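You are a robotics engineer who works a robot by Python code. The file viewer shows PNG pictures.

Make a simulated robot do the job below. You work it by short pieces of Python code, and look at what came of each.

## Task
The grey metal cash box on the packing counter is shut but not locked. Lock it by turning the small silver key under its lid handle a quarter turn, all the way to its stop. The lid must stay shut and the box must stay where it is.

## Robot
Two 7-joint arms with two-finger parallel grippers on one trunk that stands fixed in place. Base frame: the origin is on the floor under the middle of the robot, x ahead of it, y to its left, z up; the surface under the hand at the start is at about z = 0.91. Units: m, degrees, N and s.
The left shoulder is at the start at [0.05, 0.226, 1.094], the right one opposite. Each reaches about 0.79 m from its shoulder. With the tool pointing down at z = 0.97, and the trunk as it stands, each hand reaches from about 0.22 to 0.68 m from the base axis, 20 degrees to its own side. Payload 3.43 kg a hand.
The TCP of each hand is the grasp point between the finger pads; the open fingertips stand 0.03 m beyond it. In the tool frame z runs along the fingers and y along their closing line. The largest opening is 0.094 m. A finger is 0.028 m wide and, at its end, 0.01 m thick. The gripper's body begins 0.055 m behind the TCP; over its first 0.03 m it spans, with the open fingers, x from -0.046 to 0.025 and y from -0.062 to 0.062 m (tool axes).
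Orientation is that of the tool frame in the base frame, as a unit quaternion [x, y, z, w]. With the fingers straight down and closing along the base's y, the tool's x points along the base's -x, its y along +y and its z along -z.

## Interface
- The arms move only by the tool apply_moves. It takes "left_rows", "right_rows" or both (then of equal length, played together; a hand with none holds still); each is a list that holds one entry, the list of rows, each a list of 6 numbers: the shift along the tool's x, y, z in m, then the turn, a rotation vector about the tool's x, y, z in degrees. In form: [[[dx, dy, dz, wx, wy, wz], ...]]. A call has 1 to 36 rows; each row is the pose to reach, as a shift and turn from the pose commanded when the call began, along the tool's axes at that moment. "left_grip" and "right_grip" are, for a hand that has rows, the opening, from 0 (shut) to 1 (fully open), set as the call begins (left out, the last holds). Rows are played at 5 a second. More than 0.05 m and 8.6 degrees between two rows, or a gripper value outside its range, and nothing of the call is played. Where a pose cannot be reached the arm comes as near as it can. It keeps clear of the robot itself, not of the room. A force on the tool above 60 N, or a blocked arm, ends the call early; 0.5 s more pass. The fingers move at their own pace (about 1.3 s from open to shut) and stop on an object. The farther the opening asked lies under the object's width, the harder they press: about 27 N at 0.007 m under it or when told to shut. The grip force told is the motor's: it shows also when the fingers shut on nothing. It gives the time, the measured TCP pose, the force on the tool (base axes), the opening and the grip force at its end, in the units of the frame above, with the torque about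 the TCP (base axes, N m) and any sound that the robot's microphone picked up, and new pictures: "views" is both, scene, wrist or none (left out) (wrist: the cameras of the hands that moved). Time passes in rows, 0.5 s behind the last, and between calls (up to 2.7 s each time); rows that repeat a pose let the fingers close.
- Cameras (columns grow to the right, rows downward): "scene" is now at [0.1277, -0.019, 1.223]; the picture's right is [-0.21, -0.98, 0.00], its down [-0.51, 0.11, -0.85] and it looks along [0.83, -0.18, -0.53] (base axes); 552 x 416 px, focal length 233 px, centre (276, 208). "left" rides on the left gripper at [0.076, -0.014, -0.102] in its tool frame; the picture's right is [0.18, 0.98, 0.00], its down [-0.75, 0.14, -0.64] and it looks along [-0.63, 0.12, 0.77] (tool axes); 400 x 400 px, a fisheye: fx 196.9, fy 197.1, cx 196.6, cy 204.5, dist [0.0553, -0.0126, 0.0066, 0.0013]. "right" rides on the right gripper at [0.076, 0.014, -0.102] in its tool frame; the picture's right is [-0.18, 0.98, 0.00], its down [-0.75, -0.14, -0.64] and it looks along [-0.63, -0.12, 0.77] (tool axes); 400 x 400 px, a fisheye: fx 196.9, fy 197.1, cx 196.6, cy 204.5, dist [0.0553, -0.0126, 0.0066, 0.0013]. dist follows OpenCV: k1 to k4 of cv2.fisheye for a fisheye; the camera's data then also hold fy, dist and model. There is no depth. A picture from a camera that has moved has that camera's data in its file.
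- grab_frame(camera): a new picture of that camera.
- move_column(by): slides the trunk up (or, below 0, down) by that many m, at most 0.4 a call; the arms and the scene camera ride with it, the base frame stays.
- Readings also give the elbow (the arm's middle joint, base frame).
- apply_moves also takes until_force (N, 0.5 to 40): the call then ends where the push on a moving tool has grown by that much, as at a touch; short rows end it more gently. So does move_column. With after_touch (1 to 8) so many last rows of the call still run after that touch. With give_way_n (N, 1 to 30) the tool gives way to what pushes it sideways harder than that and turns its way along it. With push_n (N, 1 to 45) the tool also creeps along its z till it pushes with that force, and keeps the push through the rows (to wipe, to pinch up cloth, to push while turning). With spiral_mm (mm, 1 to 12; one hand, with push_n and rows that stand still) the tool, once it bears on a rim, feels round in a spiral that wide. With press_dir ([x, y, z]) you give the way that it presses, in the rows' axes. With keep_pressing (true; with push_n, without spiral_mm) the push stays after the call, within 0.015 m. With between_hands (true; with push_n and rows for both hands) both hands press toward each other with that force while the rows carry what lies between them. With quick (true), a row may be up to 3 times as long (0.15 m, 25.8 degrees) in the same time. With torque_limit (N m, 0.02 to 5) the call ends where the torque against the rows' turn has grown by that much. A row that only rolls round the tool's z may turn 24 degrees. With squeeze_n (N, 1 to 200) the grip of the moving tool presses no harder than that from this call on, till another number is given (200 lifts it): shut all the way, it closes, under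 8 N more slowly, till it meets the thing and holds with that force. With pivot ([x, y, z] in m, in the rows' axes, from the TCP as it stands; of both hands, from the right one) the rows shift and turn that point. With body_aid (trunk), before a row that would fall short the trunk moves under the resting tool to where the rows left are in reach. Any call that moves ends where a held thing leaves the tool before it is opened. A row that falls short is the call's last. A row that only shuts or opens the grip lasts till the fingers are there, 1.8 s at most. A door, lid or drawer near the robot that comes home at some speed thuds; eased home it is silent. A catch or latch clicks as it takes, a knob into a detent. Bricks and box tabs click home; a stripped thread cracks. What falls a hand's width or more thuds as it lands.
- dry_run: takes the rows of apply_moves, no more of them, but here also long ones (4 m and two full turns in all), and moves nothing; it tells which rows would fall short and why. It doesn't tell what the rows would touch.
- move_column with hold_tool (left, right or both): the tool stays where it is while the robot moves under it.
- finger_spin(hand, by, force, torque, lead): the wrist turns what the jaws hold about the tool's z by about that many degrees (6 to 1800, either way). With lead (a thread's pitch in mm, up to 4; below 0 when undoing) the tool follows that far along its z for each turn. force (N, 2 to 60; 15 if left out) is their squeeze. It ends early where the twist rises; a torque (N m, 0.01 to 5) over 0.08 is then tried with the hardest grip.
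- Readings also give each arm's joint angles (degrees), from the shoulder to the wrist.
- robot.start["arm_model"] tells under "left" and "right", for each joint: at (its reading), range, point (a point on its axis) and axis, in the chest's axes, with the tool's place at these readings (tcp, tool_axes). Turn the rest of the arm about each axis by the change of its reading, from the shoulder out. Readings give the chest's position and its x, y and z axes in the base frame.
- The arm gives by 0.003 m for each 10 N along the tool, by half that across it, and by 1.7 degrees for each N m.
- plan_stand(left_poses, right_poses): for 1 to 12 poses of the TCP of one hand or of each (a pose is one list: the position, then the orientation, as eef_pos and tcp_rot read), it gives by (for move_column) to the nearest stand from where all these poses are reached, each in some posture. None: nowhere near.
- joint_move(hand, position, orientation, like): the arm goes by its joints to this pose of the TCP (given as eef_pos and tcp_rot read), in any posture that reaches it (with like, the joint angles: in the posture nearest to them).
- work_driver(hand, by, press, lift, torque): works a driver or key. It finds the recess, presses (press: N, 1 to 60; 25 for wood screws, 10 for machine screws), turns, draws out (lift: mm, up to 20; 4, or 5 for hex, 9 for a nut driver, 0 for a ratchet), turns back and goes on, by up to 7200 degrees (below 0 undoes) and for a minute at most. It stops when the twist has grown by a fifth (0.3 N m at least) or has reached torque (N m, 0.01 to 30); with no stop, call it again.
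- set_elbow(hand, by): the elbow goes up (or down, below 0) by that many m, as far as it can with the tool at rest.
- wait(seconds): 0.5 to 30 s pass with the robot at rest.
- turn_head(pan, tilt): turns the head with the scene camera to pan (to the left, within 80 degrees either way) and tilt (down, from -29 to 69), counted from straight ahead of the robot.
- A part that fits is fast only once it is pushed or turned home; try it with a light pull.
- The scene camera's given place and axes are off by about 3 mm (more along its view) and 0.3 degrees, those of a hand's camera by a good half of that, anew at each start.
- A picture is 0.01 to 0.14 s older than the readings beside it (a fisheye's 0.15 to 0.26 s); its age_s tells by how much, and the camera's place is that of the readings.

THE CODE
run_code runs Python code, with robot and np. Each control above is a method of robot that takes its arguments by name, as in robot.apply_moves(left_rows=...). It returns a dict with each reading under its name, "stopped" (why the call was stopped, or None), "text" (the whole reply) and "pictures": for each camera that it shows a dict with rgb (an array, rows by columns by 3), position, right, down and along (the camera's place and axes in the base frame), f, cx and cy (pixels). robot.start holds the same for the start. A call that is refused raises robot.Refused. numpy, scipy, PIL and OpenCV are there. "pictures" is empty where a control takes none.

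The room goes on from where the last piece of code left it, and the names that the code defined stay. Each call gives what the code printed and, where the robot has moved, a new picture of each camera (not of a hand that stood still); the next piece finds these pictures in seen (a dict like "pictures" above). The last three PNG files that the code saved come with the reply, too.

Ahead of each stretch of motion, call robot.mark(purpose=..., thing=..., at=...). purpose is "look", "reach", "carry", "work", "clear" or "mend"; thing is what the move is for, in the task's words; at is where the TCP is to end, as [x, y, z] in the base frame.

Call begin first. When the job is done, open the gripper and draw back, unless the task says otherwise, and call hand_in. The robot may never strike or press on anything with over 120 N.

Request:
begin()

```text
The code runs in /workdir/runs/start0.
time: 0.0
left_eef_pos: [0.4408, 0.0013, 1.1305]
left_tcp_rot: [-0.001, 1.0, 0.001, 0.0]
left_ft_force: [-0.3, -0.3, 0.3]
left_torque: [0.01, -0.01, 0.02]
left_width: 0.094
left_finger_force: 0.0
left_joint angles: [109.1, 8.1, -73.2, 73.1, -76.3, 113.4, -109.2]
left_elbow: [0.3358, 0.247, 1.1973]
right_eef_pos: [0.4035, -0.3836, 1.1673]
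right_tcp_rot: [0.001, 1.0, 0.001, 0.001]
right_ft_force: [-0.6, 0.8, -0.4]
right_torque: [0.02, -0.03, 0.02]
right_width: 0.0943
right_finger_force: 0.2
right_joint angles: [-17.5, 129.6, 34.2, 84.7, 127.2, -102.6, 17.1]
right_elbow: [0.1287, -0.4541, 1.2825]
trunk travel left (down, up): [-0.121, 0.145]
chest position: [-0.0015, -0.0011, 1.0943]
chest axes: [[1.0, -0.0002, 0.0], [0.0002, 1.0, 0.0], [0.0, 0.0, 1.0]]
head pan, tilt: [-12.2, 31.7]
at 0 s; pictures: scene, right, left
```

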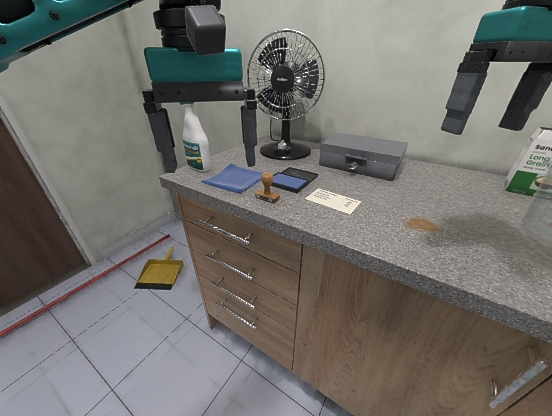

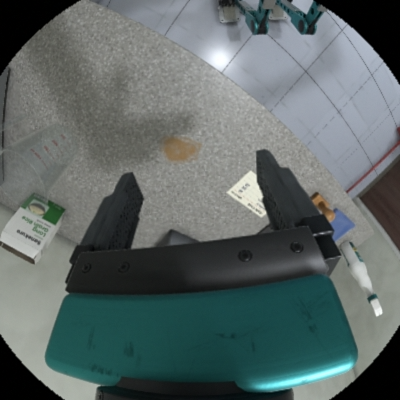

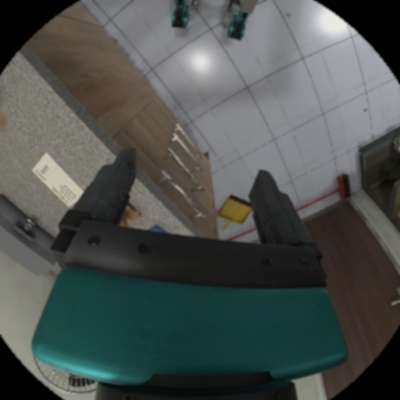

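```python
from PIL import Image
import cv2, json
st=robot.start
print(st.keys())
for k,p in st['pictures'].items():
    print(k,{a:b for a,b in p.items() if a!='rgb'})
print(st['arm_model'])
def crop(rgb,x0,y0,x1,y1,s,name):
    im=Image.fromarray(np.asarray(rgb).astype(np.uint8)).crop((x0,y0,x1,y1)).resize(((x1-x0)*s,(y1-y0)*s),Image.BICUBIC); im.save(name)
crop(st['pictures']['scene']['rgb'],300,115,420,220,8,'a.png')
crop(st['pictures']['left']['rgb'],0,170,90,280,8,'b.png')
crop(st['pictures']['scene']['rgb'],0,0,552,416,2,'c.png')
```

```text
dict_keys(['stopped', 'text', 'time', 'left_eef_pos', 'left_tcp_rot', 'left_ft_force', 'left_torque', 'left_width', 'left_finger_force', 'left_joint angles', 'left_elbow', 'right_eef_pos', 'right_tcp_rot', 'right_ft_force', 'right_torque', 'right_width', 'right_finger_force', 'right_joint angles', 'right_elbow', 'trunk travel left (down, up)', 'chest position', 'chest axes', 'head pan, tilt', 'pictures', 'arm_model'])
scene {'position': array([ 0.1277, -0.019 ,  1.223 ]), 'right': array([-0.2121, -0.9773,  0.    ]), 'down': array([-0.5134,  0.1114, -0.8509]), 'along': array([ 0.8315, -0.1804, -0.5254]), 'f': 233.4, 'cx': 276.0, 'cy': 208.0, 'age_s': 0.043}
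right {'position': array([ 0.3274, -0.3709,  1.2701]), 'right': array([0.1863, 0.9825, 0.0019]), 'down': array([ 0.7522, -0.1439,  0.643 ]), 'along': array([ 0.632 , -0.1183, -0.7659]), 'f': 196.9, 'cx': 196.6, 'cy': 204.5, 'fy': 197.1, 'dist': array([ 0.0553, -0.0126,  0.0066,  0.0013]), 'model': 'fisheye', 'age_s': 0.25}
left {'position': array([ 0.3645, -0.0111,  1.2336]), 'right': array([-0.1837,  0.983 , -0.0014]), 'down': array([0.7527, 0.1415, 0.643 ]), 'along': array([ 0.6323,  0.1171, -0.7658]), 'f': 196.9, 'cx': 196.6, 'cy': 204.5, 'fy': 197.1, 'dist': array([ 0.0553, -0.0126,  0.0066,  0.0013]), 'model': 'fisheye', 'age_s': 0.257}
{'left': {'at': [109.07, 8.05, -73.18, 73.14, -76.28, 113.42, -109.24], 'range': [[-66.0, 170.0], [-23.0, 147.0], [-147.0, 147.0], [2.0, 144.0], [-164.0, 164.0], [-115.0, 115.0], [-172.0, 172.0]], 'point': [[0.05, 0.1612, 0.0], [0.05, 0.2256, 0.0], [0.1353, 0.2384, 0.0295], [0.3349, 0.2492, 0.1046], [0.3811, 0.1759, 0.1464], [0.4415, 0.0027, 0.2259], [0.4415, 0.0027, 0.1709]], 'axis': [[0.0, -1.0, 0.0], [-0.3268, 0.0, 0.9451], [-0.9358, -0.1401, -0.3236], [0.3511, -0.2864, -0.8914], [-0.3023, 0.8664, -0.3975], [0.9442, 0.3294, 0.0], [0.0, 0.0001, 1.0]], 'slides': [False, False, False, False, False, False, False], 'tcp': [0.4415, 0.0027, 0.0359], 'tool_axes': [[-1.0, 0.0001, 0.0], [0.0001, 1.0, -0.0001], [0.0, -0.0001, -1.0]]}, 'right': {'at': [-17.5, 129.61, 34.17, 84.71, 127.22, -102.64, 17.09], 'range': [[-66.0, 170.0], [-23.0, 147.0], [-147.0, 147.0], [2.0, 144.0], [-164.0, 164.0], [-115.0, 115.0], [-172.0, 172.0]], 'point': [[0.05, -0.1612, 0.0], [0.05, -0.2256, 0.0], [0.0675, -0.2958, 0.0554], [0.1266, -0.4525, 0.188], [0.2165, -0.4417, 0.2204], [0.4031, -0.3846, 0.2643], [0.4031, -0.3846, 0.2093]], 'axis': [[0.0, -1.0, 0.0], [-0.9537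, 0.0, 0.3007], [0.1917, -0.7704, 0.608], [-0.3439, 0.5275, 0.7768], [0.933, 0.2854, 0.2192], [0.2925, -0.9563, 0.0003], [0.0005, -0.0001, -1.0]], 'slides': [False, False, False, False, False, False, False], 'tcp': [0.4031, -0.3846, 0.0743], 'tool_axes': [[-1.0, 0.0014, -0.0005], [0.0014, 1.0, -0.0001], [0.0005, -0.0001, -1.0]]}}
at 0 s; pictures: a.png, b.png, c.png
```

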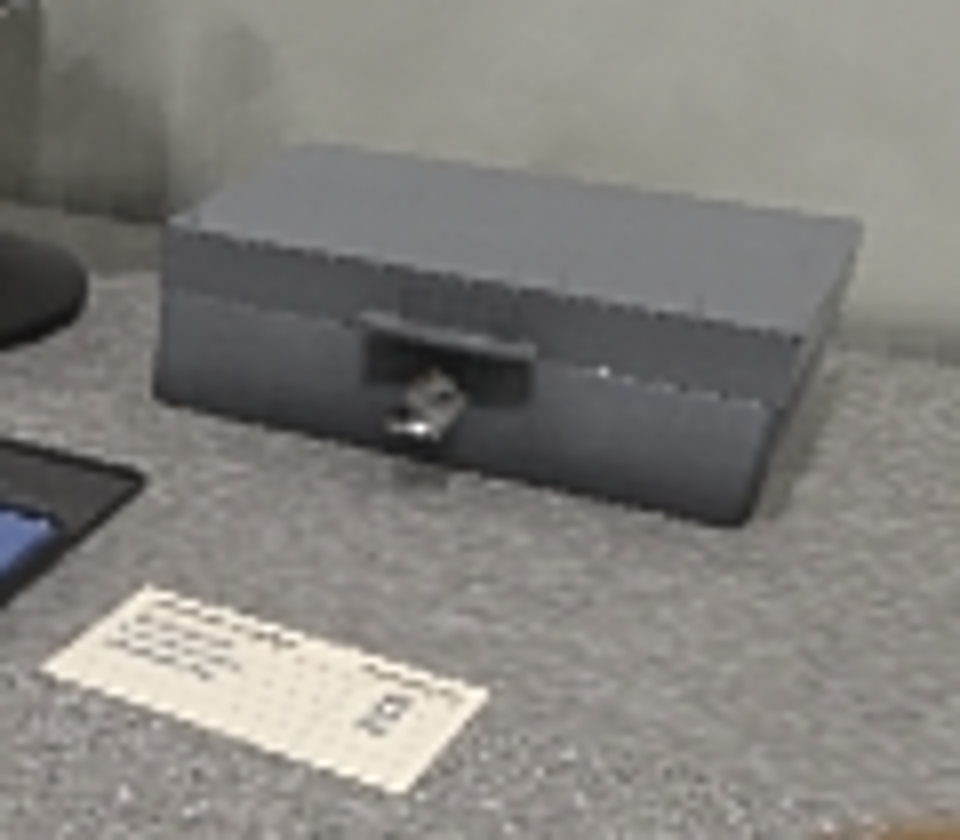

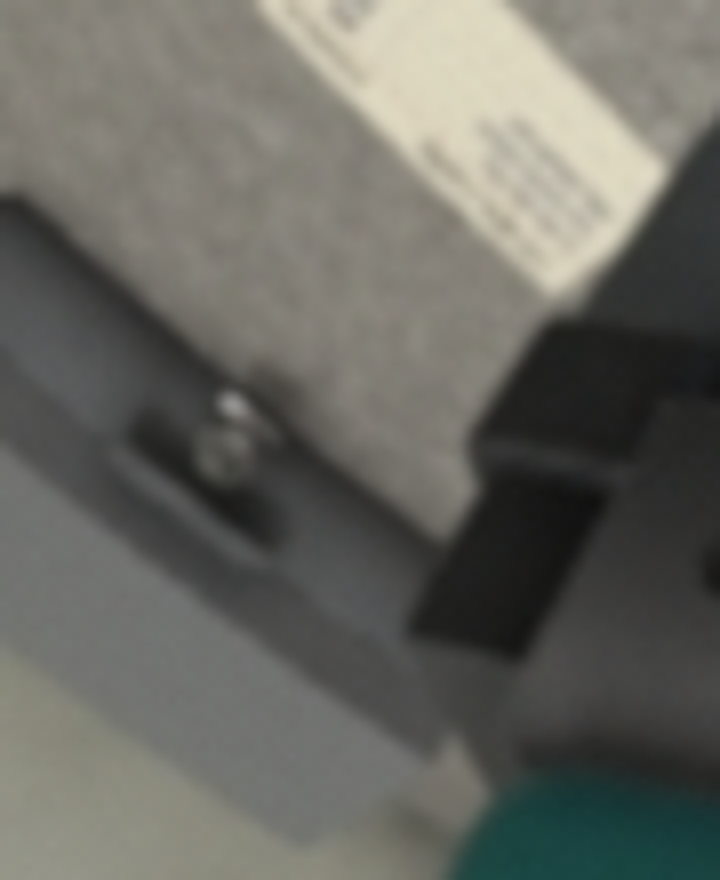

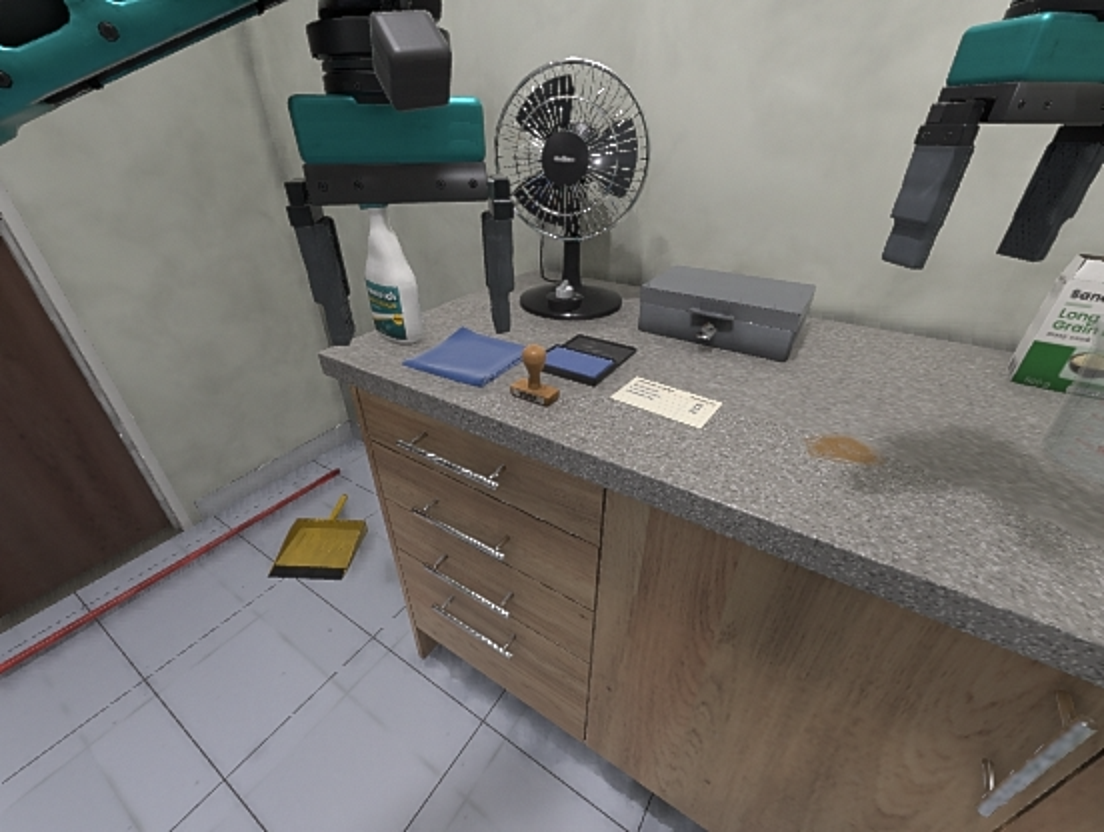

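```python
from scipy.spatial.transform import Rotation as Rot
np.set_printoptions(precision=4,suppress=True)
def ray(p,u,v):
    if p.get('model')=='fisheye':
        K=np.array([[p['f'],0,p['cx']],[0,p['fy'],p['cy']],[0,0,1]])
        x=(u-p['cx'])/p['f']; y=(v-p['cy'])/p['fy']
        td=np.hypot(x,y); th=td; k=p['dist']
        for i in range(30):
            th=td/(1+k[0]*th**2+k[1]*th**4+k[2]*th**6+k[3]*th**8)
        d=np.array([np.sin(th)*x/td,np.sin(th)*y/td,np.cos(th)])
    else:
        d=np.array([(u-p['cx'])/p['f'],(v-p['cy'])/p['f'],1])
    w=d[0]*p['right']+d[1]*p['down']+d[2]*p['along']
    return np.array(p['position']),w/np.linalg.norm(w)
def proj(p,X):
    d=np.array(X)-p['position']; x,y,z=d@p['right'],d@p['down'],d@p['along']
    if p.get('model')=='fisheye':
        r=np.hypot(x,y); th=np.arctan2(r,z); k=p['dist']
        td=th*(1+k[0]*th**2+k[1]*th**4+k[2]*th**6+k[3]*th**8)
        return np.array([p['cx']+p['f']*td*x/r,p['cy']+p['fy']*td*y/r])
    return np.array([p['cx']+p['f']*x/z,p['cy']+p['f']*y/z])
def onz(p,u,v,z):
    o,d=ray(p,u,v); return o+d*(z-o[2])/d[2]
def tri(rs):
    A=np.zeros((3,3));b=np.zeros(3)
    for o,d in rs:
        M=np.eye(3)-np.outer(d,d);A+=M;b+=M@o
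    X=np.linalg.solve(A,b)
    return X,[np.linalg.norm(np.cross(X-o,d)) for o,d in rs]
S=st['pictures']['scene'];L=st['pictures']['left'];Rr=st['pictures']['right']
sc=lambda x,y:(300+x/8,115+y/8)
lc=lambda x,y:(x/8,170+y/8)
print('key end',tri([ray(S,*sc(412,428)),ray(L,*lc(245,412))]))
print('lock',tri([ray(S,*sc(435,398)),ray(L,*lc(222,455))]))
print('paper',tri([ray(S,*sc(148,585)),ray(L,*lc(552,297))]),tri([ray(S,*sc(42,667)),ray(L,*lc(667,168))]))
print('box top left front',tri([ray(S,*sc(168,220)),ray(L,*lc(435,762))]))
print('box top left back',tri([ray(S,*sc(305,145)),ray(L,*lc(305,848))]))
print('box bottom right front',tri([ray(S,*sc(742,528)),ray(L,*lc(15,192))]))
for n,q in dict(bl=(153,400),br=(742,528)).items(): print(n,onz(S,*sc(*q),0.91))
for n,q in dict(e1=(160,177),e2=(551,326),stamp=(267,201),pad=(298,192),pad2=(318,176)).items(): print(n,onz(S,*q,0.91))
r=robot.grab_frame(camera='scene'); print(r.keys(), r['text'])
```

```text
key end (array([ 0.7415, -0.3906,  0.9468]), [np.float64(0.0009548328677692847), np.float64(0.0009548328677692823)])
lock (array([ 0.7692, -0.4153,  0.9464]), [np.float64(0.0010010594119716997), np.float64(0.0010010594119717218)])
paper (array([ 0.692 , -0.2663,  0.9168]), [np.float64(0.001073219799492893), np.float64(0.0010732197994931297)]) (array([ 0.6227, -0.2039,  0.9297]), [np.float64(0.000793806988692041), np.float64(0.0007938069886920217)])
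box top left front (array([ 0.8513, -0.3269,  0.999 ]), [np.float64(0.0027840469915235526), np.float64(0.0027840469915238505)])
box top left back (array([ 0.9763, -0.4485,  0.9941]), [np.float64(0.0010799697818696435), np.float64(0.0010799697818693712)])
box bottom right front (array([ 0.6925, -0.509 ,  0.9144]), [np.float64(0.0015850614091472096), np.float64(0.0015850614091475373)])
bl [ 0.8807 -0.3429  0.91  ]
br [ 0.703  -0.5191  0.91  ]
e1 [0.8906 0.2015 0.91  ]
e2 [ 0.2332 -0.4368  0.91  ]
stamp [ 0.6631 -0.1105  0.91  ]
pad [ 0.6951 -0.2067  0.91  ]
pad2 [ 0.7891 -0.3035  0.91  ]
dict_keys(['stopped', 'text', 'taken', 'pictures']) taken
at 0 s; pictures: none, as the robot has not moved
```

```python
def avg(cam,n=12):
    fr=[robot.grab_frame(camera=cam)['pictures'][cam] for i in range(n)]
    p=dict(fr[-1]); p['rgb']=np.mean([f['rgb'].astype(float) for f in fr],0); 
    print(cam,np.std([f['rgb'].astype(float) for f in fr],0).mean())
    return p
S=avg('scene');L=avg('left');Rr=avg('right')
def crop(rgb,x0,y0,x1,y1,s,name,g=1.0,m=Image.LANCZOS):
    a=np.clip(np.asarray(rgb)*g,0,255).astype(np.uint8)
    im=Image.fromarray(a).crop((x0,y0,x1,y1)).resize(((x1-x0)*s,(y1-y0)*s),m); im.save(name); return im
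crop(S['rgb'],335,145,375,182,22,'a.png',1.5)
crop(L['rgb'],8,205,48,245,22,'b.png',1.7)
crop(Rr['rgb'],0,0,400,400,2,'c.png')
```

```text
scene 0.7461470360547778
left 3.799934473516021
right 3.782909567816681
at 0 s; pictures: a.png, b.png, c.png
```

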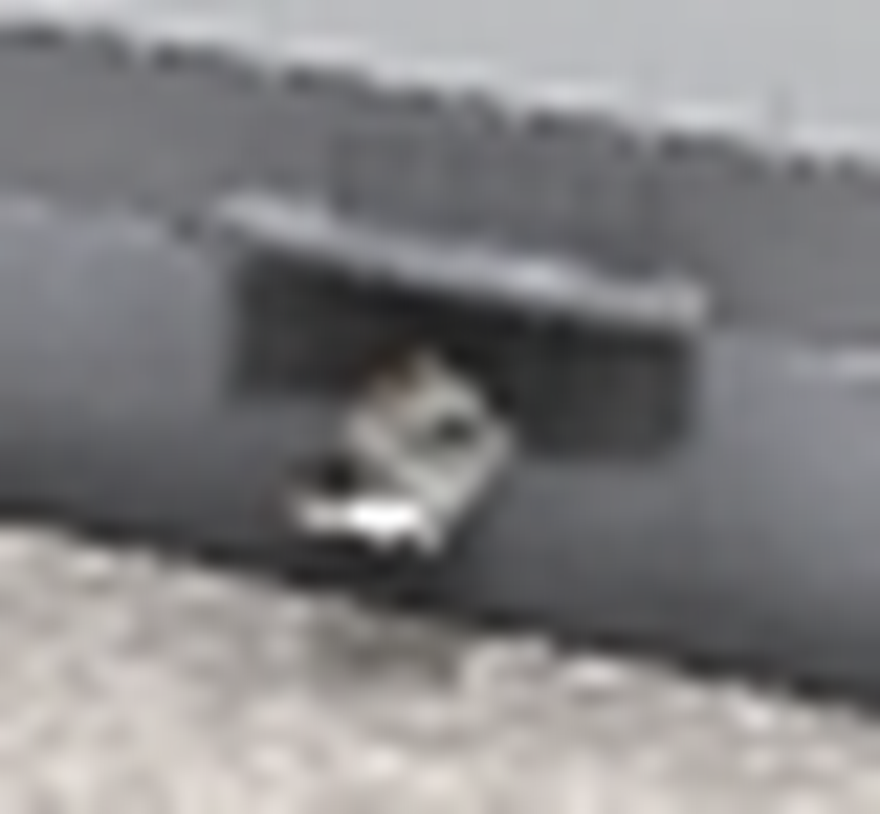

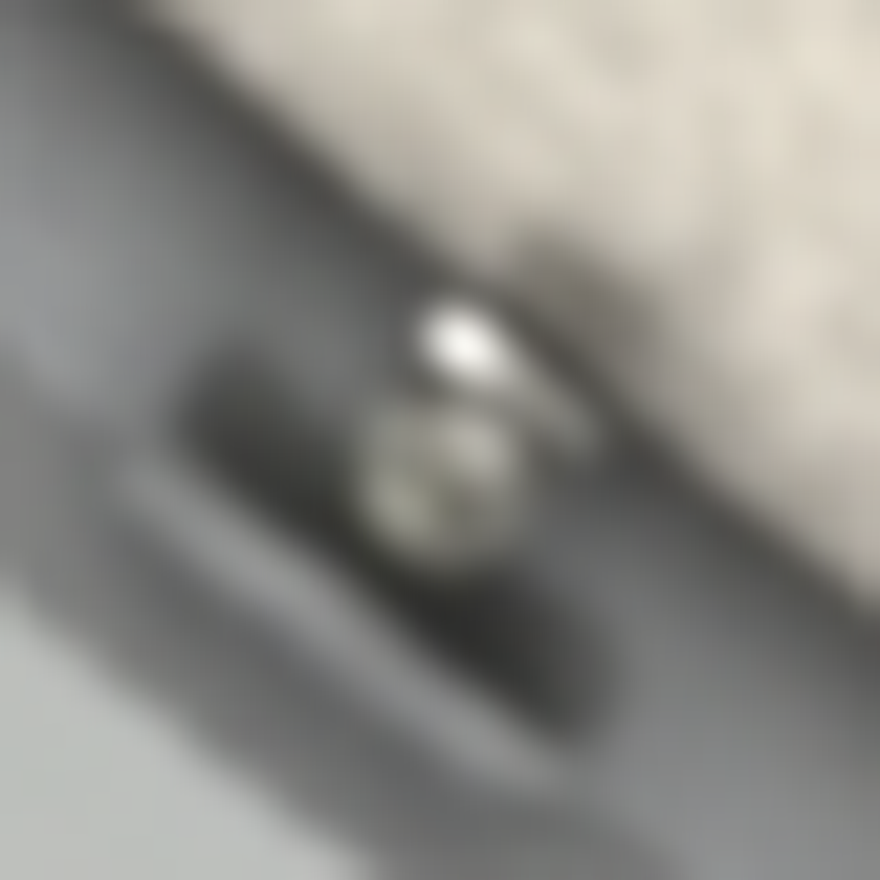

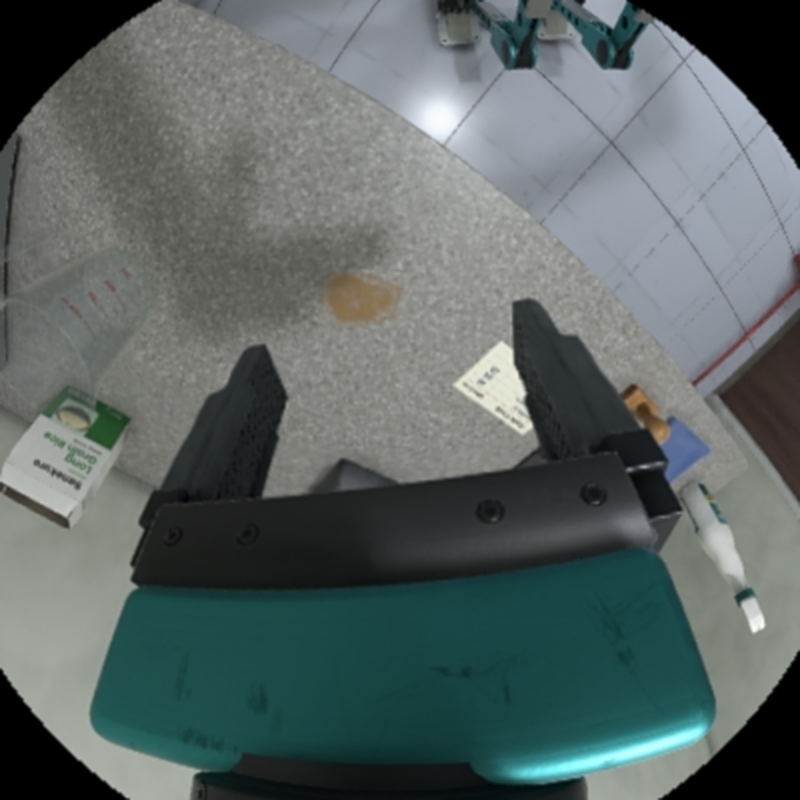

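```python
crop(Rr['rgb'],150,155,280,255,8,'a.png')
crop(L['rgb'],0,140,100,240,9,'b.png')
crop(S['rgb'],130,0,280,175,6,'c.png',1.4)
rc=lambda x,y:(x/2,y/2)
for a,b in [((490,690),(455,384)),((402,793),(502,342)),((148,585),(523,434)),((742,528),(343,459))]:
    print(tri([ray(S,*sc(*a)),ray(Rr,*rc(*b))]))
print(tri([ray(S,422,224.5),ray(Rr,*rc(362,297))]))
```

```text
(array([ 0.5975, -0.3501,  0.9161]), [np.float64(0.0008685787553725932), np.float64(0.0008685787553726071)])
(array([ 0.5522, -0.2951,  0.9133]), [np.float64(7.917144339910873e-05), np.float64(7.917144339910383e-05)])
(array([ 0.6942, -0.2688,  0.9152]), [np.float64(0.0010561467731874548), np.float64(0.001056146773187782)])
(array([ 0.6893, -0.5065,  0.918 ]), [np.float64(0.000584898944505382), np.float64(0.000584898944505492)])
(array([ 0.4746, -0.4289,  0.9167]), [np.float64(0.0003110712618495042), np.float64(0.0003110712618494936)])
at 0 s; pictures: a.png, b.png, c.png
```

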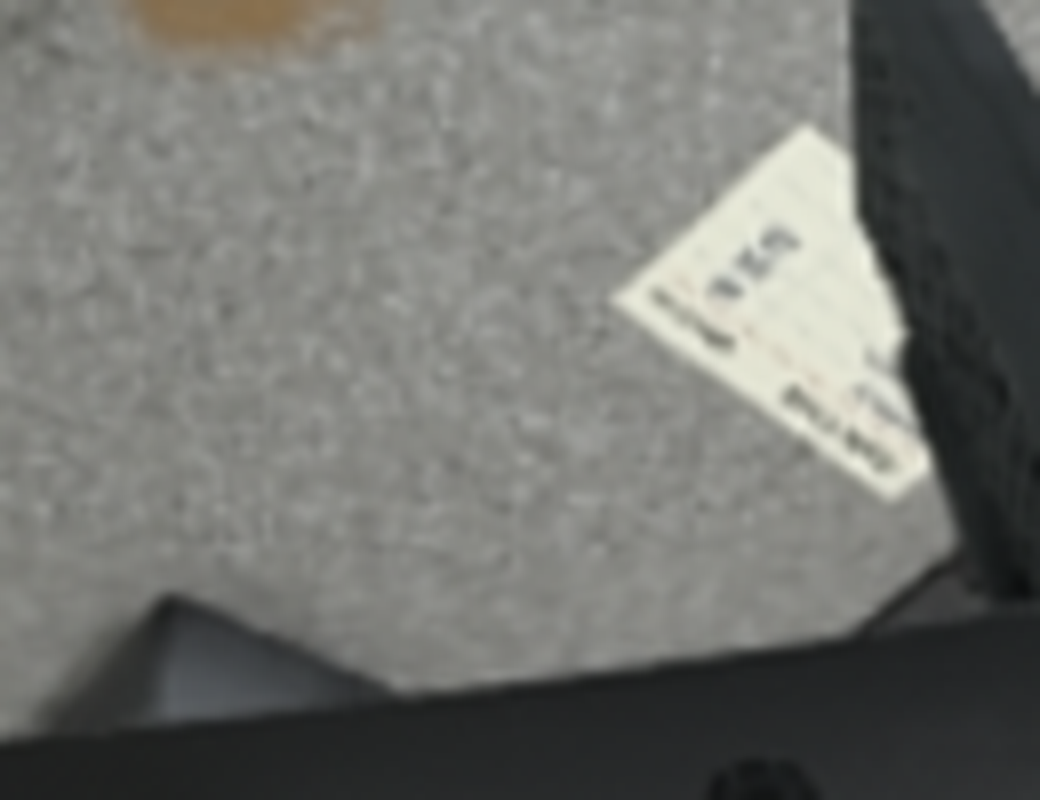

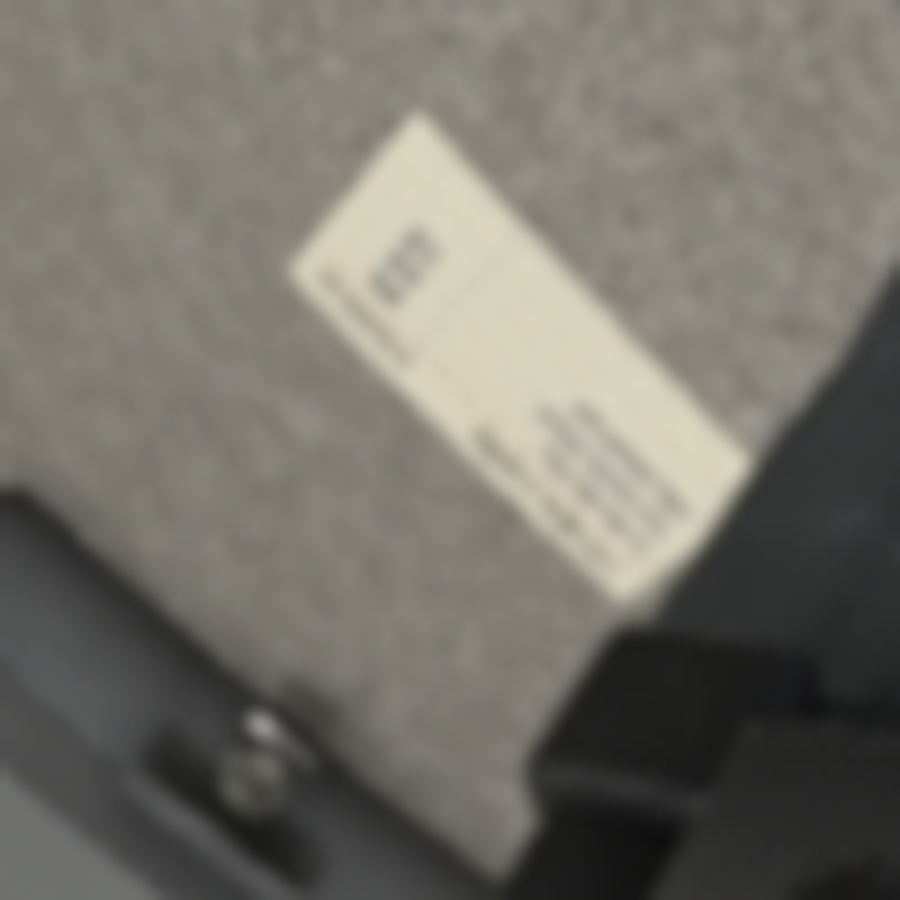

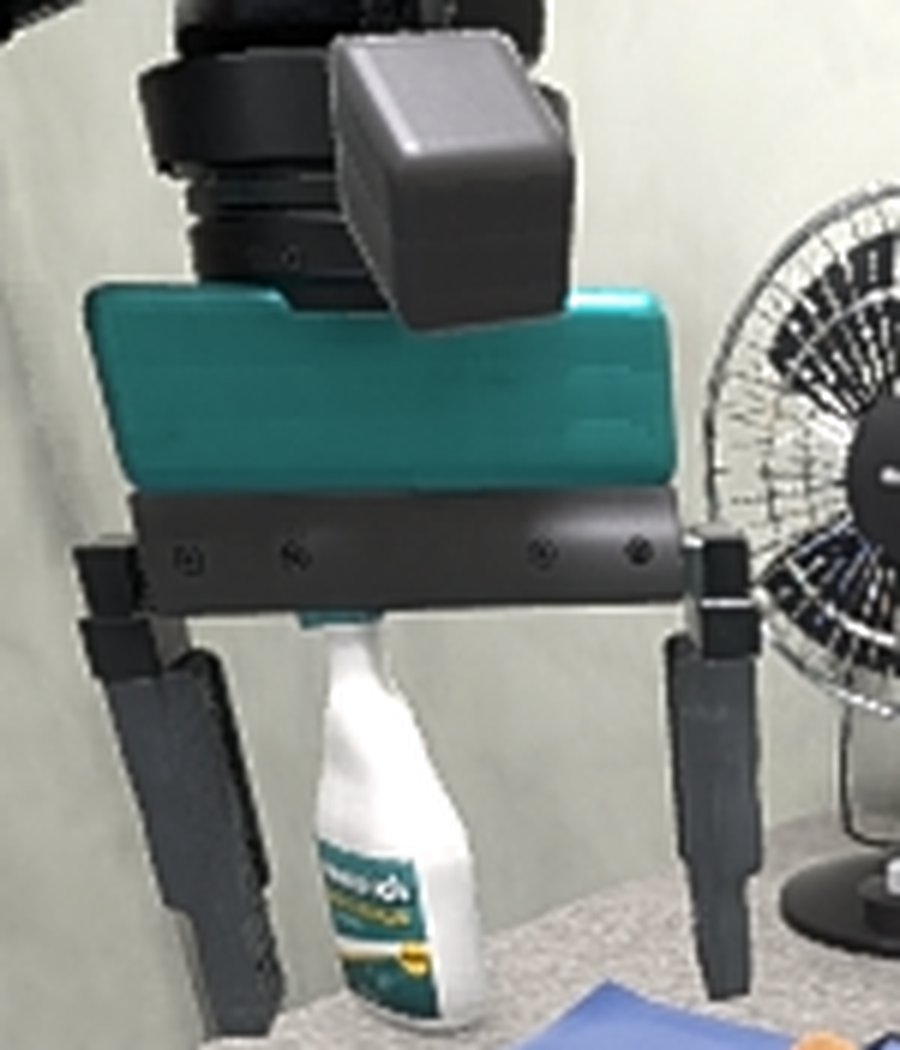

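```python
from scipy.optimize import least_squares
M=st['arm_model']['right']
chest=np.array(st['chest position'])
def fk(q,chest=chest):
    R=np.eye(3);t=np.zeros(3);pts=[]
    for i in range(7):
        p=np.array(M['point'][i]);a=np.array(M['axis'][i]);a/=np.linalg.norm(a)
        pts.append(R@p+t+chest)
        Ri=Rot.from_rotvec(a*np.radians(q[i]-M['at'][i])).as_matrix()
        t=R@(p-Ri@p)+t;R=R@Ri
    return R@np.array(M['tcp'])+t+chest, R@np.array(M['tool_axes']).T, pts
lo,hi=np.array(M['range']).T
def ik(P,Rm,q0,w=0.0005):
    def f(q):
        p,R,_=fk(q)
        return np.r_[(p-P)*10,Rot.from_matrix(R@Rm.T).as_rotvec(),w*np.radians(q-q0)]
    s=least_squares(f,np.clip(q0,lo+1e-3,hi-1e-3),bounds=(lo,hi))
    return s.x,np.linalg.norm(s.fun[:6])
def toolR(yaw,pitch,roll):
    # roll 0: camera (+x) up ; +roll clockwise looking along z ; -90: camera left
    y,p=np.radians([yaw,pitch])
    z=np.array([np.cos(y)*np.cos(p),np.sin(y)*np.cos(p),-np.sin(p)])
    x=np.array([0,0,1.])-z*z[2];x/=np.linalg.norm(x)
    R=np.c_[x,np.cross(z,x),z]
    return R@Rot.from_euler('z',roll,degrees=True).as_matrix()
P0=np.array(st['right_eef_pos']);R0=Rot.from_quat(st['right_tcp_rot']).as_matrix();q0=np.array(st['right_joint angles'])
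def rows_for(poses,Pc,Rc):
    return [[list(map(float,np.r_[Rc.T@(P-Pc),Rot.from_matrix(Rc.T@R).as_rotvec(degrees=True)])) for P,R in poses]]
def interp(Pa,Ra,Pb,Rb,ts):
    rv=Rot.from_matrix(Ra.T@Rb).as_rotvec()
    return [(Pa+(Pb-Pa)*t,Ra@Rot.from_rotvec(rv*t).as_matrix()) for t in ts]
G=np.array([0.747,-0.396,0.95])
for r0 in (-90,90):
    Rg=toolR(-45,20,r0); print('start roll',r0,'x',Rg[:,0],'turn',np.degrees(Rot.from_matrix(R0.T@Rg).magnitude()))
    Pg=G-0.022*Rg[:,2]; Pp=Pg-0.08*Rg[:,2]+[0,0,0.01]
    path=interp(P0,R0,Pp,Rg,np.linspace(0,1,21)[1:])+interp(Pp,Rg,Pg,Rg,[.5,1])
    q=q0
    for P,R in path: q,e=ik(P,R,q)
    print(q,e,fk(q)[2][3])
    for d in (90,-90):
        qq=q;pp=[]
        for a in np.linspace(0,d,7)[1:]:
            R=toolR(-45,20+abs(a)/9,r0+a);pp.append((G-0.022*R[:,2],R));qq,e=ik(*pp[-1],qq)
        print(d,qq,e)
        print(robot.dry_run(right_rows=rows_for(path+pp,P0,R0))['text'])
```

```text
start roll -90 x [0.7071 0.7071 0.    ] turn 143.28058734587162
[-66.     147.      37.2855  64.5363  66.8266 -34.0304 172.    ] 0.5439537253699915 [ 0.2937 -0.382   1.1861]
90 [-66.     147.      21.4801  64.4633 164.      11.914  172.    ] 0.7019678969347237
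right hand would fall short: row 17, 18, 19, 20, 21, 22, 23, 24, 25, 26, 27, 28 (row 17: joint 1, 7 at its end (1 is at the shoulder); short by 0.004 m and 2.0 degrees; another posture of the arm reaches the last pose; with body_aid the robot looks for a place from which the rows are in reach)
-90 [-66.     147.      36.2057  67.8093  54.6095 -35.8281 102.8975] 0.4325795484333688
right hand would fall short: row 17, 18, 19, 20, 21, 22, 23, 24, 25, 26, 27, 28 (row 17: joint 1, 7 at its end (1 is at the shoulder); short by 0.004 m and 2.0 degrees; another posture of the arm reaches the last pose; with body_aid the robot looks for a place from which the rows are in reach)
start roll 90 x [-0.7071 -0.7071  0.    ] turn 81.74409900976153
[-66.     147.      34.1431  71.0426  41.5272 -37.6352  23.6963] 0.46701137272112103 [ 0.2936 -0.3828  1.1853]
90 [-66.     147.      36.2057  67.8093  54.6095 -35.8281 102.8975] 0.43257954843354735
right hand would fall short: row 18, 19, 20, 21, 22, 23, 24, 25, 26, 27, 28 (row 18: joint 1, 2 at its end (1 is at the shoulder); short by 0.017 m and 4.0 degrees; another posture of the arm reaches the last pose; with body_aid the robot looks for a place from which the rows are in reach)
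-90 [-66.     147.      36.2008  67.8216  54.6216 -35.8214 -77.1132] 0.43274594710198305
right hand would fall short: row 18, 19, 20, 21, 22, 23, 24, 25, 26, 27, 28 (row 18: joint 1, 2 at its end (1 is at the shoulder); short by 0.017 m and 4.0 degrees; another posture of the arm reaches the last pose; with body_aid the robot looks for a place from which the rows are in reach)
at 0 s; pictures: scene
```

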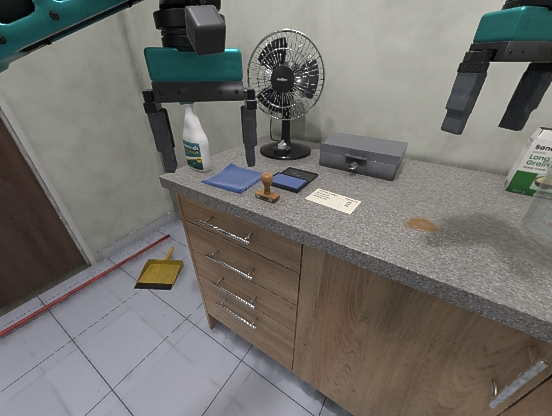

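```python
rng=np.random.default_rng(0)
for r0 in (-90,0,90):
    Rg=toolR(-45,22,r0);Pg=G-0.022*Rg[:,2]
    sols=[]
    for i in range(60):
        q,e=ik(Pg,Rg,rng.uniform(lo,hi))
        if e<2e-3: sols.append(q)
    sols.sort(key=lambda q:(np.sign(q[5]),q[2]))
    print(r0)
    for q in sols[::2]: print(np.round(q),fk(q)[2][3])
    print(robot.plan_stand(right_poses=[list(Pg)+list(Rot.from_matrix(Rg).as_quat())])['text'])
```

```text
-90
[  96.   23. -124.   47.   42.  -59. -171.] [ 0.3348 -0.3285  1.1139]
[  95.   23. -121.   47.   40.  -60. -172.] [ 0.3342 -0.3308  1.1098]
[ 79.  26. -78.  47.  11. -67. 172.] [ 0.3258 -0.3412  1.0426]
[ 79.  26. -78.  47.  11. -67. 172.] [ 0.3258 -0.3412  1.0426]
[ 79.  26. -78.  47.  11. -67. 172.] [ 0.3258 -0.3412  1.0426]
[ 68.  21. -48.  47. -10. -67. 160.] [ 0.3219 -0.3211  0.9991]
[ 66.  18. -39.  47. -16. -66. 156.] [ 0.3211 -0.3106  0.9878]
[ 63.  15. -28.  47. -24. -64. 151.] [ 0.3206 -0.2947  0.9758]
[ 60.   6.  -5.  47. -42. -59. 142.] [ 0.3211 -0.2547  0.9617]
[ 60.   2.   4.  47. -50. -56. 139.] [ 0.322  -0.2365  0.9609]
[ 72. -17.  61.  47. -98. -34. 130.] [ 0.3328 -0.1524  1.0147]
[  79.  -20.   79.   47. -117.  -27.  134.] [ 0.3365 -0.143   1.0418]
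[ 103.  -10.  147.   47.  125.  -25. -165.] [ 0.346  -0.1854  1.144 ]
[  90.   25. -108.   47. -149.   63.    3.] [ 0.3314 -0.339   1.0903]
[  82.   26.  -85.   47. -164.   66.   -5.] [ 0.3271 -0.3429  1.0547]
[  82.   26.  -85.   47. -164.   66.   -5.] [ 0.3271 -0.3429  1.0547]
[ 66.  18. -39.  47. 164.  66. -24.] [ 0.3211 -0.3108  0.9879]
[ 61.  -2.  12.  47. 124.  53. -44.] [ 0.3229 -0.2226  0.9625]
[ 62.  -6.  24.  47. 114.  49. -47.] [ 0.3249 -0.2007  0.9693]
[ 70. -16.  55.  47.  88.  36. -51.] [ 0.3314 -0.158   1.0051]
[103. -10. 147.  47. -55.  25.  14.] [ 0.346  -0.1854  1.144 ]
by: 0.0
0
[ 103.   16. -147.   47.   59.  -52.  -74.] [ 0.3396 -0.3018  1.1425]
[  94.   24. -117.   47.   37.  -61.  -83.] [ 0.3333 -0.3339  1.1035]
[ 85.  26. -95.  47.  22. -65. -91.] [ 0.3289 -0.3427  1.0694]
[ 81.  26. -84.  47.  15. -66. -96.] [ 0.3269 -0.3426  1.0525]
[  76.   25.  -71.   47.    7.  -67. -100.] [ 0.3249 -0.3387  1.0329]
[  75.   25.  -68.   47.    5.  -67. -102.] [ 0.3244 -0.3372  1.0283]
[  72.   23.  -59.   47.   -2.  -67. -106.] [ 0.3231 -0.3306  1.0136]
[  64.   16.  -31.   47.  -22.  -65. -117.] [ 0.3207 -0.299   0.9787]
[  61.   -4.   17.   47.  -60.  -52. -135.] [ 0.3237 -0.2133  0.9648]
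[  83.  -20.   89.   47. -131.  -24. -131.] [ 0.3386 -0.1412  1.0591]
[103. -10. 147.  47. 125. -25. -76.] [ 0.346  -0.1854  1.1439]
[  97.   22. -126.   47. -136.   58.  100.] [ 0.3353 -0.3263  1.1172]
[  93.   24. -116.   47. -144.   61.   96.] [ 0.3331 -0.3346  1.102 ]
[  85.   26.  -94.   47. -159.   65.   88.] [ 0.3286 -0.3429  1.0676]
[  82.   26.  -85.   47. -164.   66.   85.] [ 0.3271 -0.3428  1.0547]
[ 66.  18. -39.  47. 164.  66.  66.] [ 0.3211 -0.3103  0.9876]
[ 68. -14.  46.  47.  96.  40.  39.] [ 0.3295 -0.1675  0.9931]
[ 71. -16.  56.  47.  87.  36.  39.] [ 0.3316 -0.1571  1.0066]
[ 75. -18.  68.  47.  75.  31.  41.] [ 0.3342 -0.148   1.0243]
[ 86. -20.  97.  47.  37.  22.  55.] [ 0.3401 -0.1419  1.0727]
[ 95. -17. 122.  47.  -9.  19.  81.] [ 0.3439 -0.1548  1.1111]
[103. -10. 147.  47. -54.  25. 104.] [ 0.346  -0.1853  1.1439]
by: 0.0
90
[ 103.   16. -147.   47.   59.  -52.   16.] [ 0.3396 -0.3018  1.1425]
[  99.   21. -133.   47.   48.  -57.   12.] [ 0.3366 -0.3201  1.1254]
[  93.   24. -115.   47.   35.  -61.    6.] [ 0.3328 -0.3354  1.0999]
[ 87.  26. -98.  47.  24. -64.  -0.] [ 0.3296 -0.3421  1.0748]
[ 70.  22. -53.  47.  -6. -67. -18.] [ 0.3225 -0.3259  1.006 ]
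[ 60.   5.  -3.  47. -44. -58. -39.] [ 0.3214 -0.2501  0.9613]
[ 64. -10.  33.  47. -74. -45. -49.] [ 0.3269 -0.185   0.9782]
[ 68. -15.  49.  47. -87. -39. -51.] [ 0.33   -0.1648  0.9963]
[ 73. -18.  62.  47. -99. -33. -50.] [ 0.333  -0.1519  1.0159]
[ 96. -16. 125.  47. 164. -20.  -5.] [ 0.3443 -0.158   1.1161]
[103. -10. 147.  47. 126. -25.  14.] [ 0.346  -0.1855  1.1439]
[ 103.   16. -147.   47. -121.   52. -164.] [ 0.3396 -0.3018  1.1426]
[ 103.   16. -147.   47. -122.   52. -164.] [ 0.3395 -0.3023  1.1422]
[  98.   21. -131.   47. -133.   57. -169.] [ 0.3362 -0.3222  1.1228]
[  95.   23. -121.   47. -140.   60. -172.] [ 0.3342 -0.3307  1.1098]
[  95.   23. -121.   47. -140.   60. -172.] [ 0.3342 -0.3307  1.1098]
[ 60.   6.  -6.  47. 139.  59. 143.] [ 0.3211 -0.2566  0.962 ]
[ 60.   0.   7.  47. 128.  55. 138.] [ 0.3225 -0.2302  0.9615]
[ 72. -17.  59.  47.  83.  34. 130.] [ 0.3324 -0.154   1.0119]
[ 95. -17. 120.  47.  -6.  19. 169.] [ 0.3437 -0.1535  1.1087]
[ 100.  -13.  138.   47.  -40.   22. -172.] [ 0.3455 -0.1726  1.1336]
by: 0.0
at 0 s; pictures: scene
```

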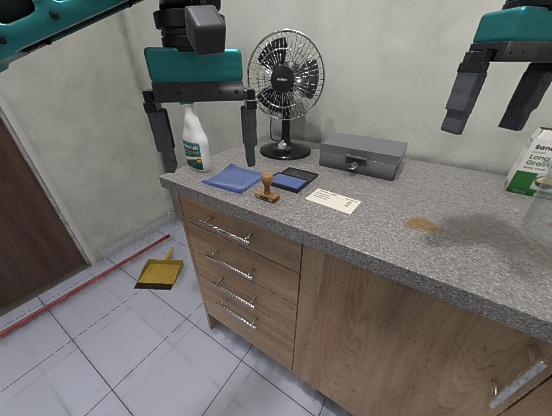

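```python
print('jug base',onz(Rr,60,140,0.915),onz(S,540,232,0.915),'rice',onz(S,506,191,0.915))
Rg=toolR(-45,22,90);Pp=G-0.11*Rg[:,2]+[0,0,0.025]
print(Pp)
for like in ([87,26,-98,47,24,-64,0],[70,35,-60,70,0,-70,-15],[50,25,-30,70,0,-70,-15]):
    qg,e=ik(Pp,Rg,np.array(like,float));print(np.round(qg),e)
    for t in np.linspace(0,1,11):
        p,R,pts=fk(q0+(qg-q0)*t);print(round(t,1),p,R[:,2],'elb',pts[3],'wr',pts[5])
```

```text
jug base [ 0.3899 -0.6779  0.915 ] [ 0.3985 -0.6594  0.915 ] rice [ 0.5663 -0.7844  0.915 ]
[ 0.6749 -0.3239  1.0162]
[ 93.  33. -97.  74.  26. -84.   2.] 1.23822486035684e-07
0.0 [ 0.4018 -0.3857  1.1687] [ 0.0018  0.0001 -1.    ] elb [ 0.1251 -0.4536  1.2823] wr [ 0.4015 -0.3857  1.3587]
0.1 [ 0.3812 -0.4855  1.1454] [ 0.0771 -0.0283 -0.9966] elb [ 0.0846 -0.4864  1.249 ] wr [ 0.3666 -0.4801  1.3347]
0.2 [ 0.3583 -0.5597  1.0951] [ 0.097  -0.0425 -0.9944] elb [ 0.0594 -0.5108  1.2033] wr [ 0.3399 -0.5517  1.2841]
0.3 [ 0.3478 -0.6019  1.027 ] [ 0.0806 -0.0455 -0.9957] elb [ 0.053  -0.5257  1.1516] wr [ 0.3326 -0.5933  1.2162]
0.4 [ 0.3581 -0.6118  0.9555] [ 0.0485 -0.0553 -0.9973] elb [ 0.0662 -0.5306  1.1014] wr [ 0.3489 -0.6014  1.145 ]
0.5 [ 0.3904 -0.5948  0.8956] [ 0.0232 -0.0955 -0.9952] elb [ 0.0968 -0.5253  1.06  ] wr [ 0.386  -0.5767  1.0847]
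0.6 [ 0.4407 -0.5584  0.8586] [ 0.0317 -0.1829 -0.9826] elb [ 0.1406 -0.5104  1.0332] wr [ 0.4348 -0.5237  1.0453]
0.7 [ 0.5025 -0.5099  0.8512] [ 0.1006 -0.3157 -0.9435] elb [ 0.191  -0.4866  1.0247] wr [ 0.4834 -0.4499  1.0305]
0.8 [ 0.568  -0.454   0.8761] [ 0.2436 -0.4691 -0.8489] elb [ 0.2411 -0.455   1.0356] wr [ 0.5218 -0.3649  1.0375]
0.9 [ 0.6286 -0.3923  0.9326] [ 0.4453 -0.5994 -0.6652] elb [ 0.2841 -0.4172  1.0645] wr [ 0.5441 -0.2784  1.059 ]
1.0 [ 0.6749 -0.3239  1.0162] [ 0.6556 -0.6556 -0.3746] elb [ 0.3143 -0.3746  1.1075] wr [ 0.5504 -0.1993  1.0874]
[ 72.  29. -60.  74.   2. -89. -16.] 7.721090099473042e-08
0.0 [ 0.4018 -0.3857  1.1687] [ 0.0018  0.0001 -1.    ] elb [ 0.1251 -0.4536  1.2823] wr [ 0.4015 -0.3857  1.3587]
0.1 [ 0.3872 -0.4837  1.1492] [ 0.0926 -0.0572 -0.9941] elb [ 0.0897 -0.4869  1.247 ] wr [ 0.3697 -0.4729  1.3381]
0.2 [ 0.3685 -0.5615  1.1069] [ 0.1243 -0.1087 -0.9863] elb [ 0.067  -0.5113  1.2008] wr [ 0.3449 -0.5409  1.2943]
0.3 [ 0.3577 -0.6127  1.0479] [ 0.1169 -0.1498 -0.9818] elb [ 0.0596 -0.526   1.1488] wr [ 0.3356 -0.5843  1.2345]
0.4 [ 0.3636 -0.6356  0.9831] [ 0.0931 -0.1892 -0.9775] elb [ 0.0688 -0.5305  1.0964] wr [ 0.346  -0.5997  1.1688]
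0.5 [ 0.3901 -0.6321  0.9248] [ 0.0763 -0.2417 -0.9674] elb [ 0.0936 -0.5244  1.0495] wr [ 0.3757 -0.5863  1.1086]
0.6 [ 0.4362 -0.6058  0.8842] [ 0.0897 -0.3194 -0.9434] elb [ 0.1312 -0.5082  1.013 ] wr [ 0.4192 -0.5452  1.0635]
0.7 [ 0.4971 -0.5603  0.8699] [ 0.1544 -0.4226 -0.8931] elb [ 0.1772 -0.4824  0.9907] wr [ 0.4679 -0.48    1.0396]
0.8 [ 0.565  -0.4979  0.8871] [ 0.2814 -0.5348 -0.7967] elb [ 0.2264 -0.4481  0.9847] wr [ 0.5116 -0.3962  1.0385]
0.9 [ 0.6286 -0.4191  0.937 ] [ 0.4611 -0.625  -0.6299] elb [ 0.2732 -0.4066  0.995 ] wr [ 0.5411 -0.3003  1.0568]
1.0 [ 0.6749 -0.3239  1.0162] [ 0.6556 -0.6556 -0.3746] elb [ 0.3123 -0.3594  1.02  ] wr [ 0.5504 -0.1993  1.0874]
[ 63.  22. -41.  74. -13. -88. -28.] 1.1842115108306833e-07
0.0 [ 0.4018 -0.3857  1.1687] [ 0.0018  0.0001 -1.    ] elb [ 0.1251 -0.4536  1.2823] wr [ 0.4015 -0.3857  1.3587]
0.1 [ 0.391  -0.4843  1.1502] [ 0.1104 -0.0658 -0.9917] elb [ 0.0915 -0.4884  1.2437] wr [ 0.3701 -0.4718  1.3386]
0.2 [ 0.3753 -0.5643  1.1097] [ 0.1572 -0.1312 -0.9788] elb [ 0.0699 -0.5134  1.1945] wr [ 0.3455 -0.5394  1.2957]
0.3 [ 0.366  -0.6191  1.0526] [ 0.1611 -0.1878 -0.9689] elb [ 0.063  -0.5275  1.1393] wr [ 0.3355 -0.5834  1.2367]
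0.4 [ 0.3719 -0.646   0.9888] [ 0.1456 -0.2392 -0.96  ] elb [ 0.0719 -0.5301  1.0834] wr [ 0.3443 -0.6006  1.1712]
0.5 [ 0.3974 -0.6457  0.9301] [ 0.134  -0.2961 -0.9457] elb [ 0.0959 -0.521   1.0326] wr [ 0.372  -0.5895  1.1098]
0.6 [ 0.4422 -0.621   0.8878] [ 0.1488 -0.3685 -0.9176] elb [ 0.1323 -0.5008  0.9916] wr [ 0.414  -0.551   1.0622]
0.7 [ 0.5021 -0.5747  0.8712] [ 0.2087 -0.4578 -0.8642] elb [ 0.1771 -0.4701  0.9642] wr [ 0.4626 -0.4877  1.0354]
0.8 [ 0.5691 -0.5089  0.8863] [ 0.3229 -0.552  -0.7688] elb [ 0.2253 -0.4301  0.9527] wr [ 0.5079 -0.404   1.0324]
0.9 [ 0.6315 -0.4249  0.9354] [ 0.4827 -0.6273 -0.6111] elb [ 0.2713 -0.3826  0.9574] wr [ 0.5399 -0.3057  1.0516]
1.0 [ 0.6749 -0.3239  1.0162] [ 0.6556 -0.6556 -0.3746] elb [ 0.31   -0.3293  0.9769] wr [ 0.5504 -0.1993  1.0874]
at 0 s; pictures: none, as the robot has not moved
```

```python
def pathinfo(qa,qb):
    ps=np.array([fk(qa+(qb-qa)*t)[0] for t in np.linspace(0,1,21)])
    d=ps[-1]-ps[0];d/=np.linalg.norm(d)
    dev=np.linalg.norm(np.cross(ps-ps[0],d),axis=1).max()
    return dev,ps[:,2].min(),ps[:,1].min(),np.linalg.norm(np.diff(ps,axis=0),axis=1).sum()
for P,yaw,pit in [([0.675,-0.324,1.02],-45,22),([0.65,-0.30,1.06],-45,22),([0.64,-0.30,1.10],-45,22),([0.60,-0.32,1.12],-30,22),([0.55,-0.33,1.13],-25,30)]:
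    R=toolR(yaw,pit,90);P=np.array(P)
    for like in ([87,40,-90,80,24,-84,0],[60,35,-55,80,0,-80,-15],[45,25,-30,80,-10,-80,-15],[40,10,-5,80,-30,-80,-35]):
        qg,e=ik(P,R,np.array(like,float));print(P,np.round(qg),round(e,3),fk(qg)[2][3],np.array(pathinfo(q0,qg)))
```

```text
[ 0.675 -0.324  1.02 ] [ 90.  33. -90.  74.  22. -86.  -1.] 0.0 [ 0.3141 -0.3755  1.0937] [ 0.3353  0.8582 -0.6167  0.8854]
[ 0.675 -0.324  1.02 ] [ 70.  28. -56.  74.  -1. -89. -19.] 0.0 [ 0.3124 -0.3535  1.0109] [ 0.3459  0.8728 -0.6397  0.8915]
[ 0.675 -0.324  1.02 ] [ 62.  21. -38.  74. -15. -87. -30.] 0.0 [ 0.3105 -0.3219  0.9718] [ 0.3526  0.8729 -0.651   0.9018]
[ 0.675 -0.324  1.02 ] [ 55.   7. -15.  74. -35. -81. -45.] 0.0 [ 0.3067 -0.2567  0.9358] [ 0.3638  0.8683 -0.6672  0.9237]
[ 0.65 -0.3   1.06] [ 94.  34. -89.  81.  24. -94.  -2.] 0.0 [ 0.3122 -0.3779  1.1119] [ 0.3159  0.8876 -0.5997  0.8506]
[ 0.65 -0.3   1.06] [ 73.  28. -55.  81.  -0. -98. -22.] 0.0 [ 0.3163 -0.3528  1.0232] [ 0.3286  0.8986 -0.6213  0.8634]
[ 0.65 -0.3   1.06] [ 64.  20. -38.  81. -15. -96. -33.] 0.0 [ 0.3159 -0.3188  0.9816] [ 0.3375  0.8955 -0.6325  0.8771]
[ 0.65 -0.3   1.06] [ 56.   5. -16.  81. -36. -89. -49.] 0.0 [ 0.3113 -0.2473  0.9419] [ 0.3521  0.8866 -0.6481  0.9032]
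[ 0.64 -0.3   1.1 ] [ 98.  34. -87.  82.  27. -96.  -6.] 0.0 [ 0.3085 -0.3811  1.13  ] [ 0.3009  0.9128 -0.5944  0.8315]
[ 0.64 -0.3   1.1 ] [  77.   28.  -54.   82.    2. -101.  -25.] 0.0 [ 0.32   -0.3542  1.0421] [ 0.3136  0.9214 -0.6157  0.8455]
[ 0.64 -0.3   1.1 ] [  68.   20.  -37.   82.  -13. -100.  -36.] 0.0 [ 0.323  -0.3199  1.0011] [ 0.3235  0.9185 -0.6267  0.8604]
[ 0.64 -0.3   1.1 ] [ 60.   5. -15.  82. -35. -93. -53.] 0.0 [ 0.3215 -0.2471  0.9612] [ 0.3403  0.9095 -0.6427  0.8888]
[ 0.6  -0.32  1.12] [ 99.  50. -84. 101.  32. -87. -14.] 0.0 [ 0.2556 -0.447   1.1299] [ 0.2531  0.9757 -0.5789  0.6989]
[ 0.6  -0.32  1.12] [ 73.  42. -48. 101.  15. -95. -32.] 0.0 [ 0.278 -0.419  1.039] [ 0.2561  0.9824 -0.5847  0.6888]
[ 0.6  -0.32  1.12] [ 63.  32. -32. 101.   3. -97. -45.] 0.0 [ 0.2901 -0.3809  0.9915] [ 0.263   0.9766 -0.5884  0.696 ]
[ 0.6  -0.32  1.12] [ 55.  14. -11. 101. -15. -95. -65.] 0.0 [ 0.303  -0.2966  0.9426] [ 0.2771  0.9634 -0.596   0.7188]
[ 0.55 -0.33  1.13] [101.  58. -79. 110.  45. -89. -20.] 0.0 [ 0.2208 -0.4747  1.133 ] [ 0.2106  1.0141 -0.5552  0.5909]
[ 0.55 -0.33  1.13] [  73.   49.  -42.  110.   30. -101.  -36.] 0.0 [ 0.255  -0.4457  1.0483] [ 0.2116  1.0173 -0.555   0.5767]
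[ 0.55 -0.33  1.13] [  63.   37.  -25.  110.   17. -107.  -49.] 0.0 [ 0.2767 -0.4048  1.0001] [ 0.2202  1.0092 -0.5588  0.5886]
[ 0.55 -0.33  1.13] [  57.   17.   -7.  110.   -4. -110.  -72.] 0.0 [ 0.303  -0.3151  0.9525] [ 0.2388  0.994  -0.5702  0.6224]
at 0 s; pictures: none, as the robot has not moved
```

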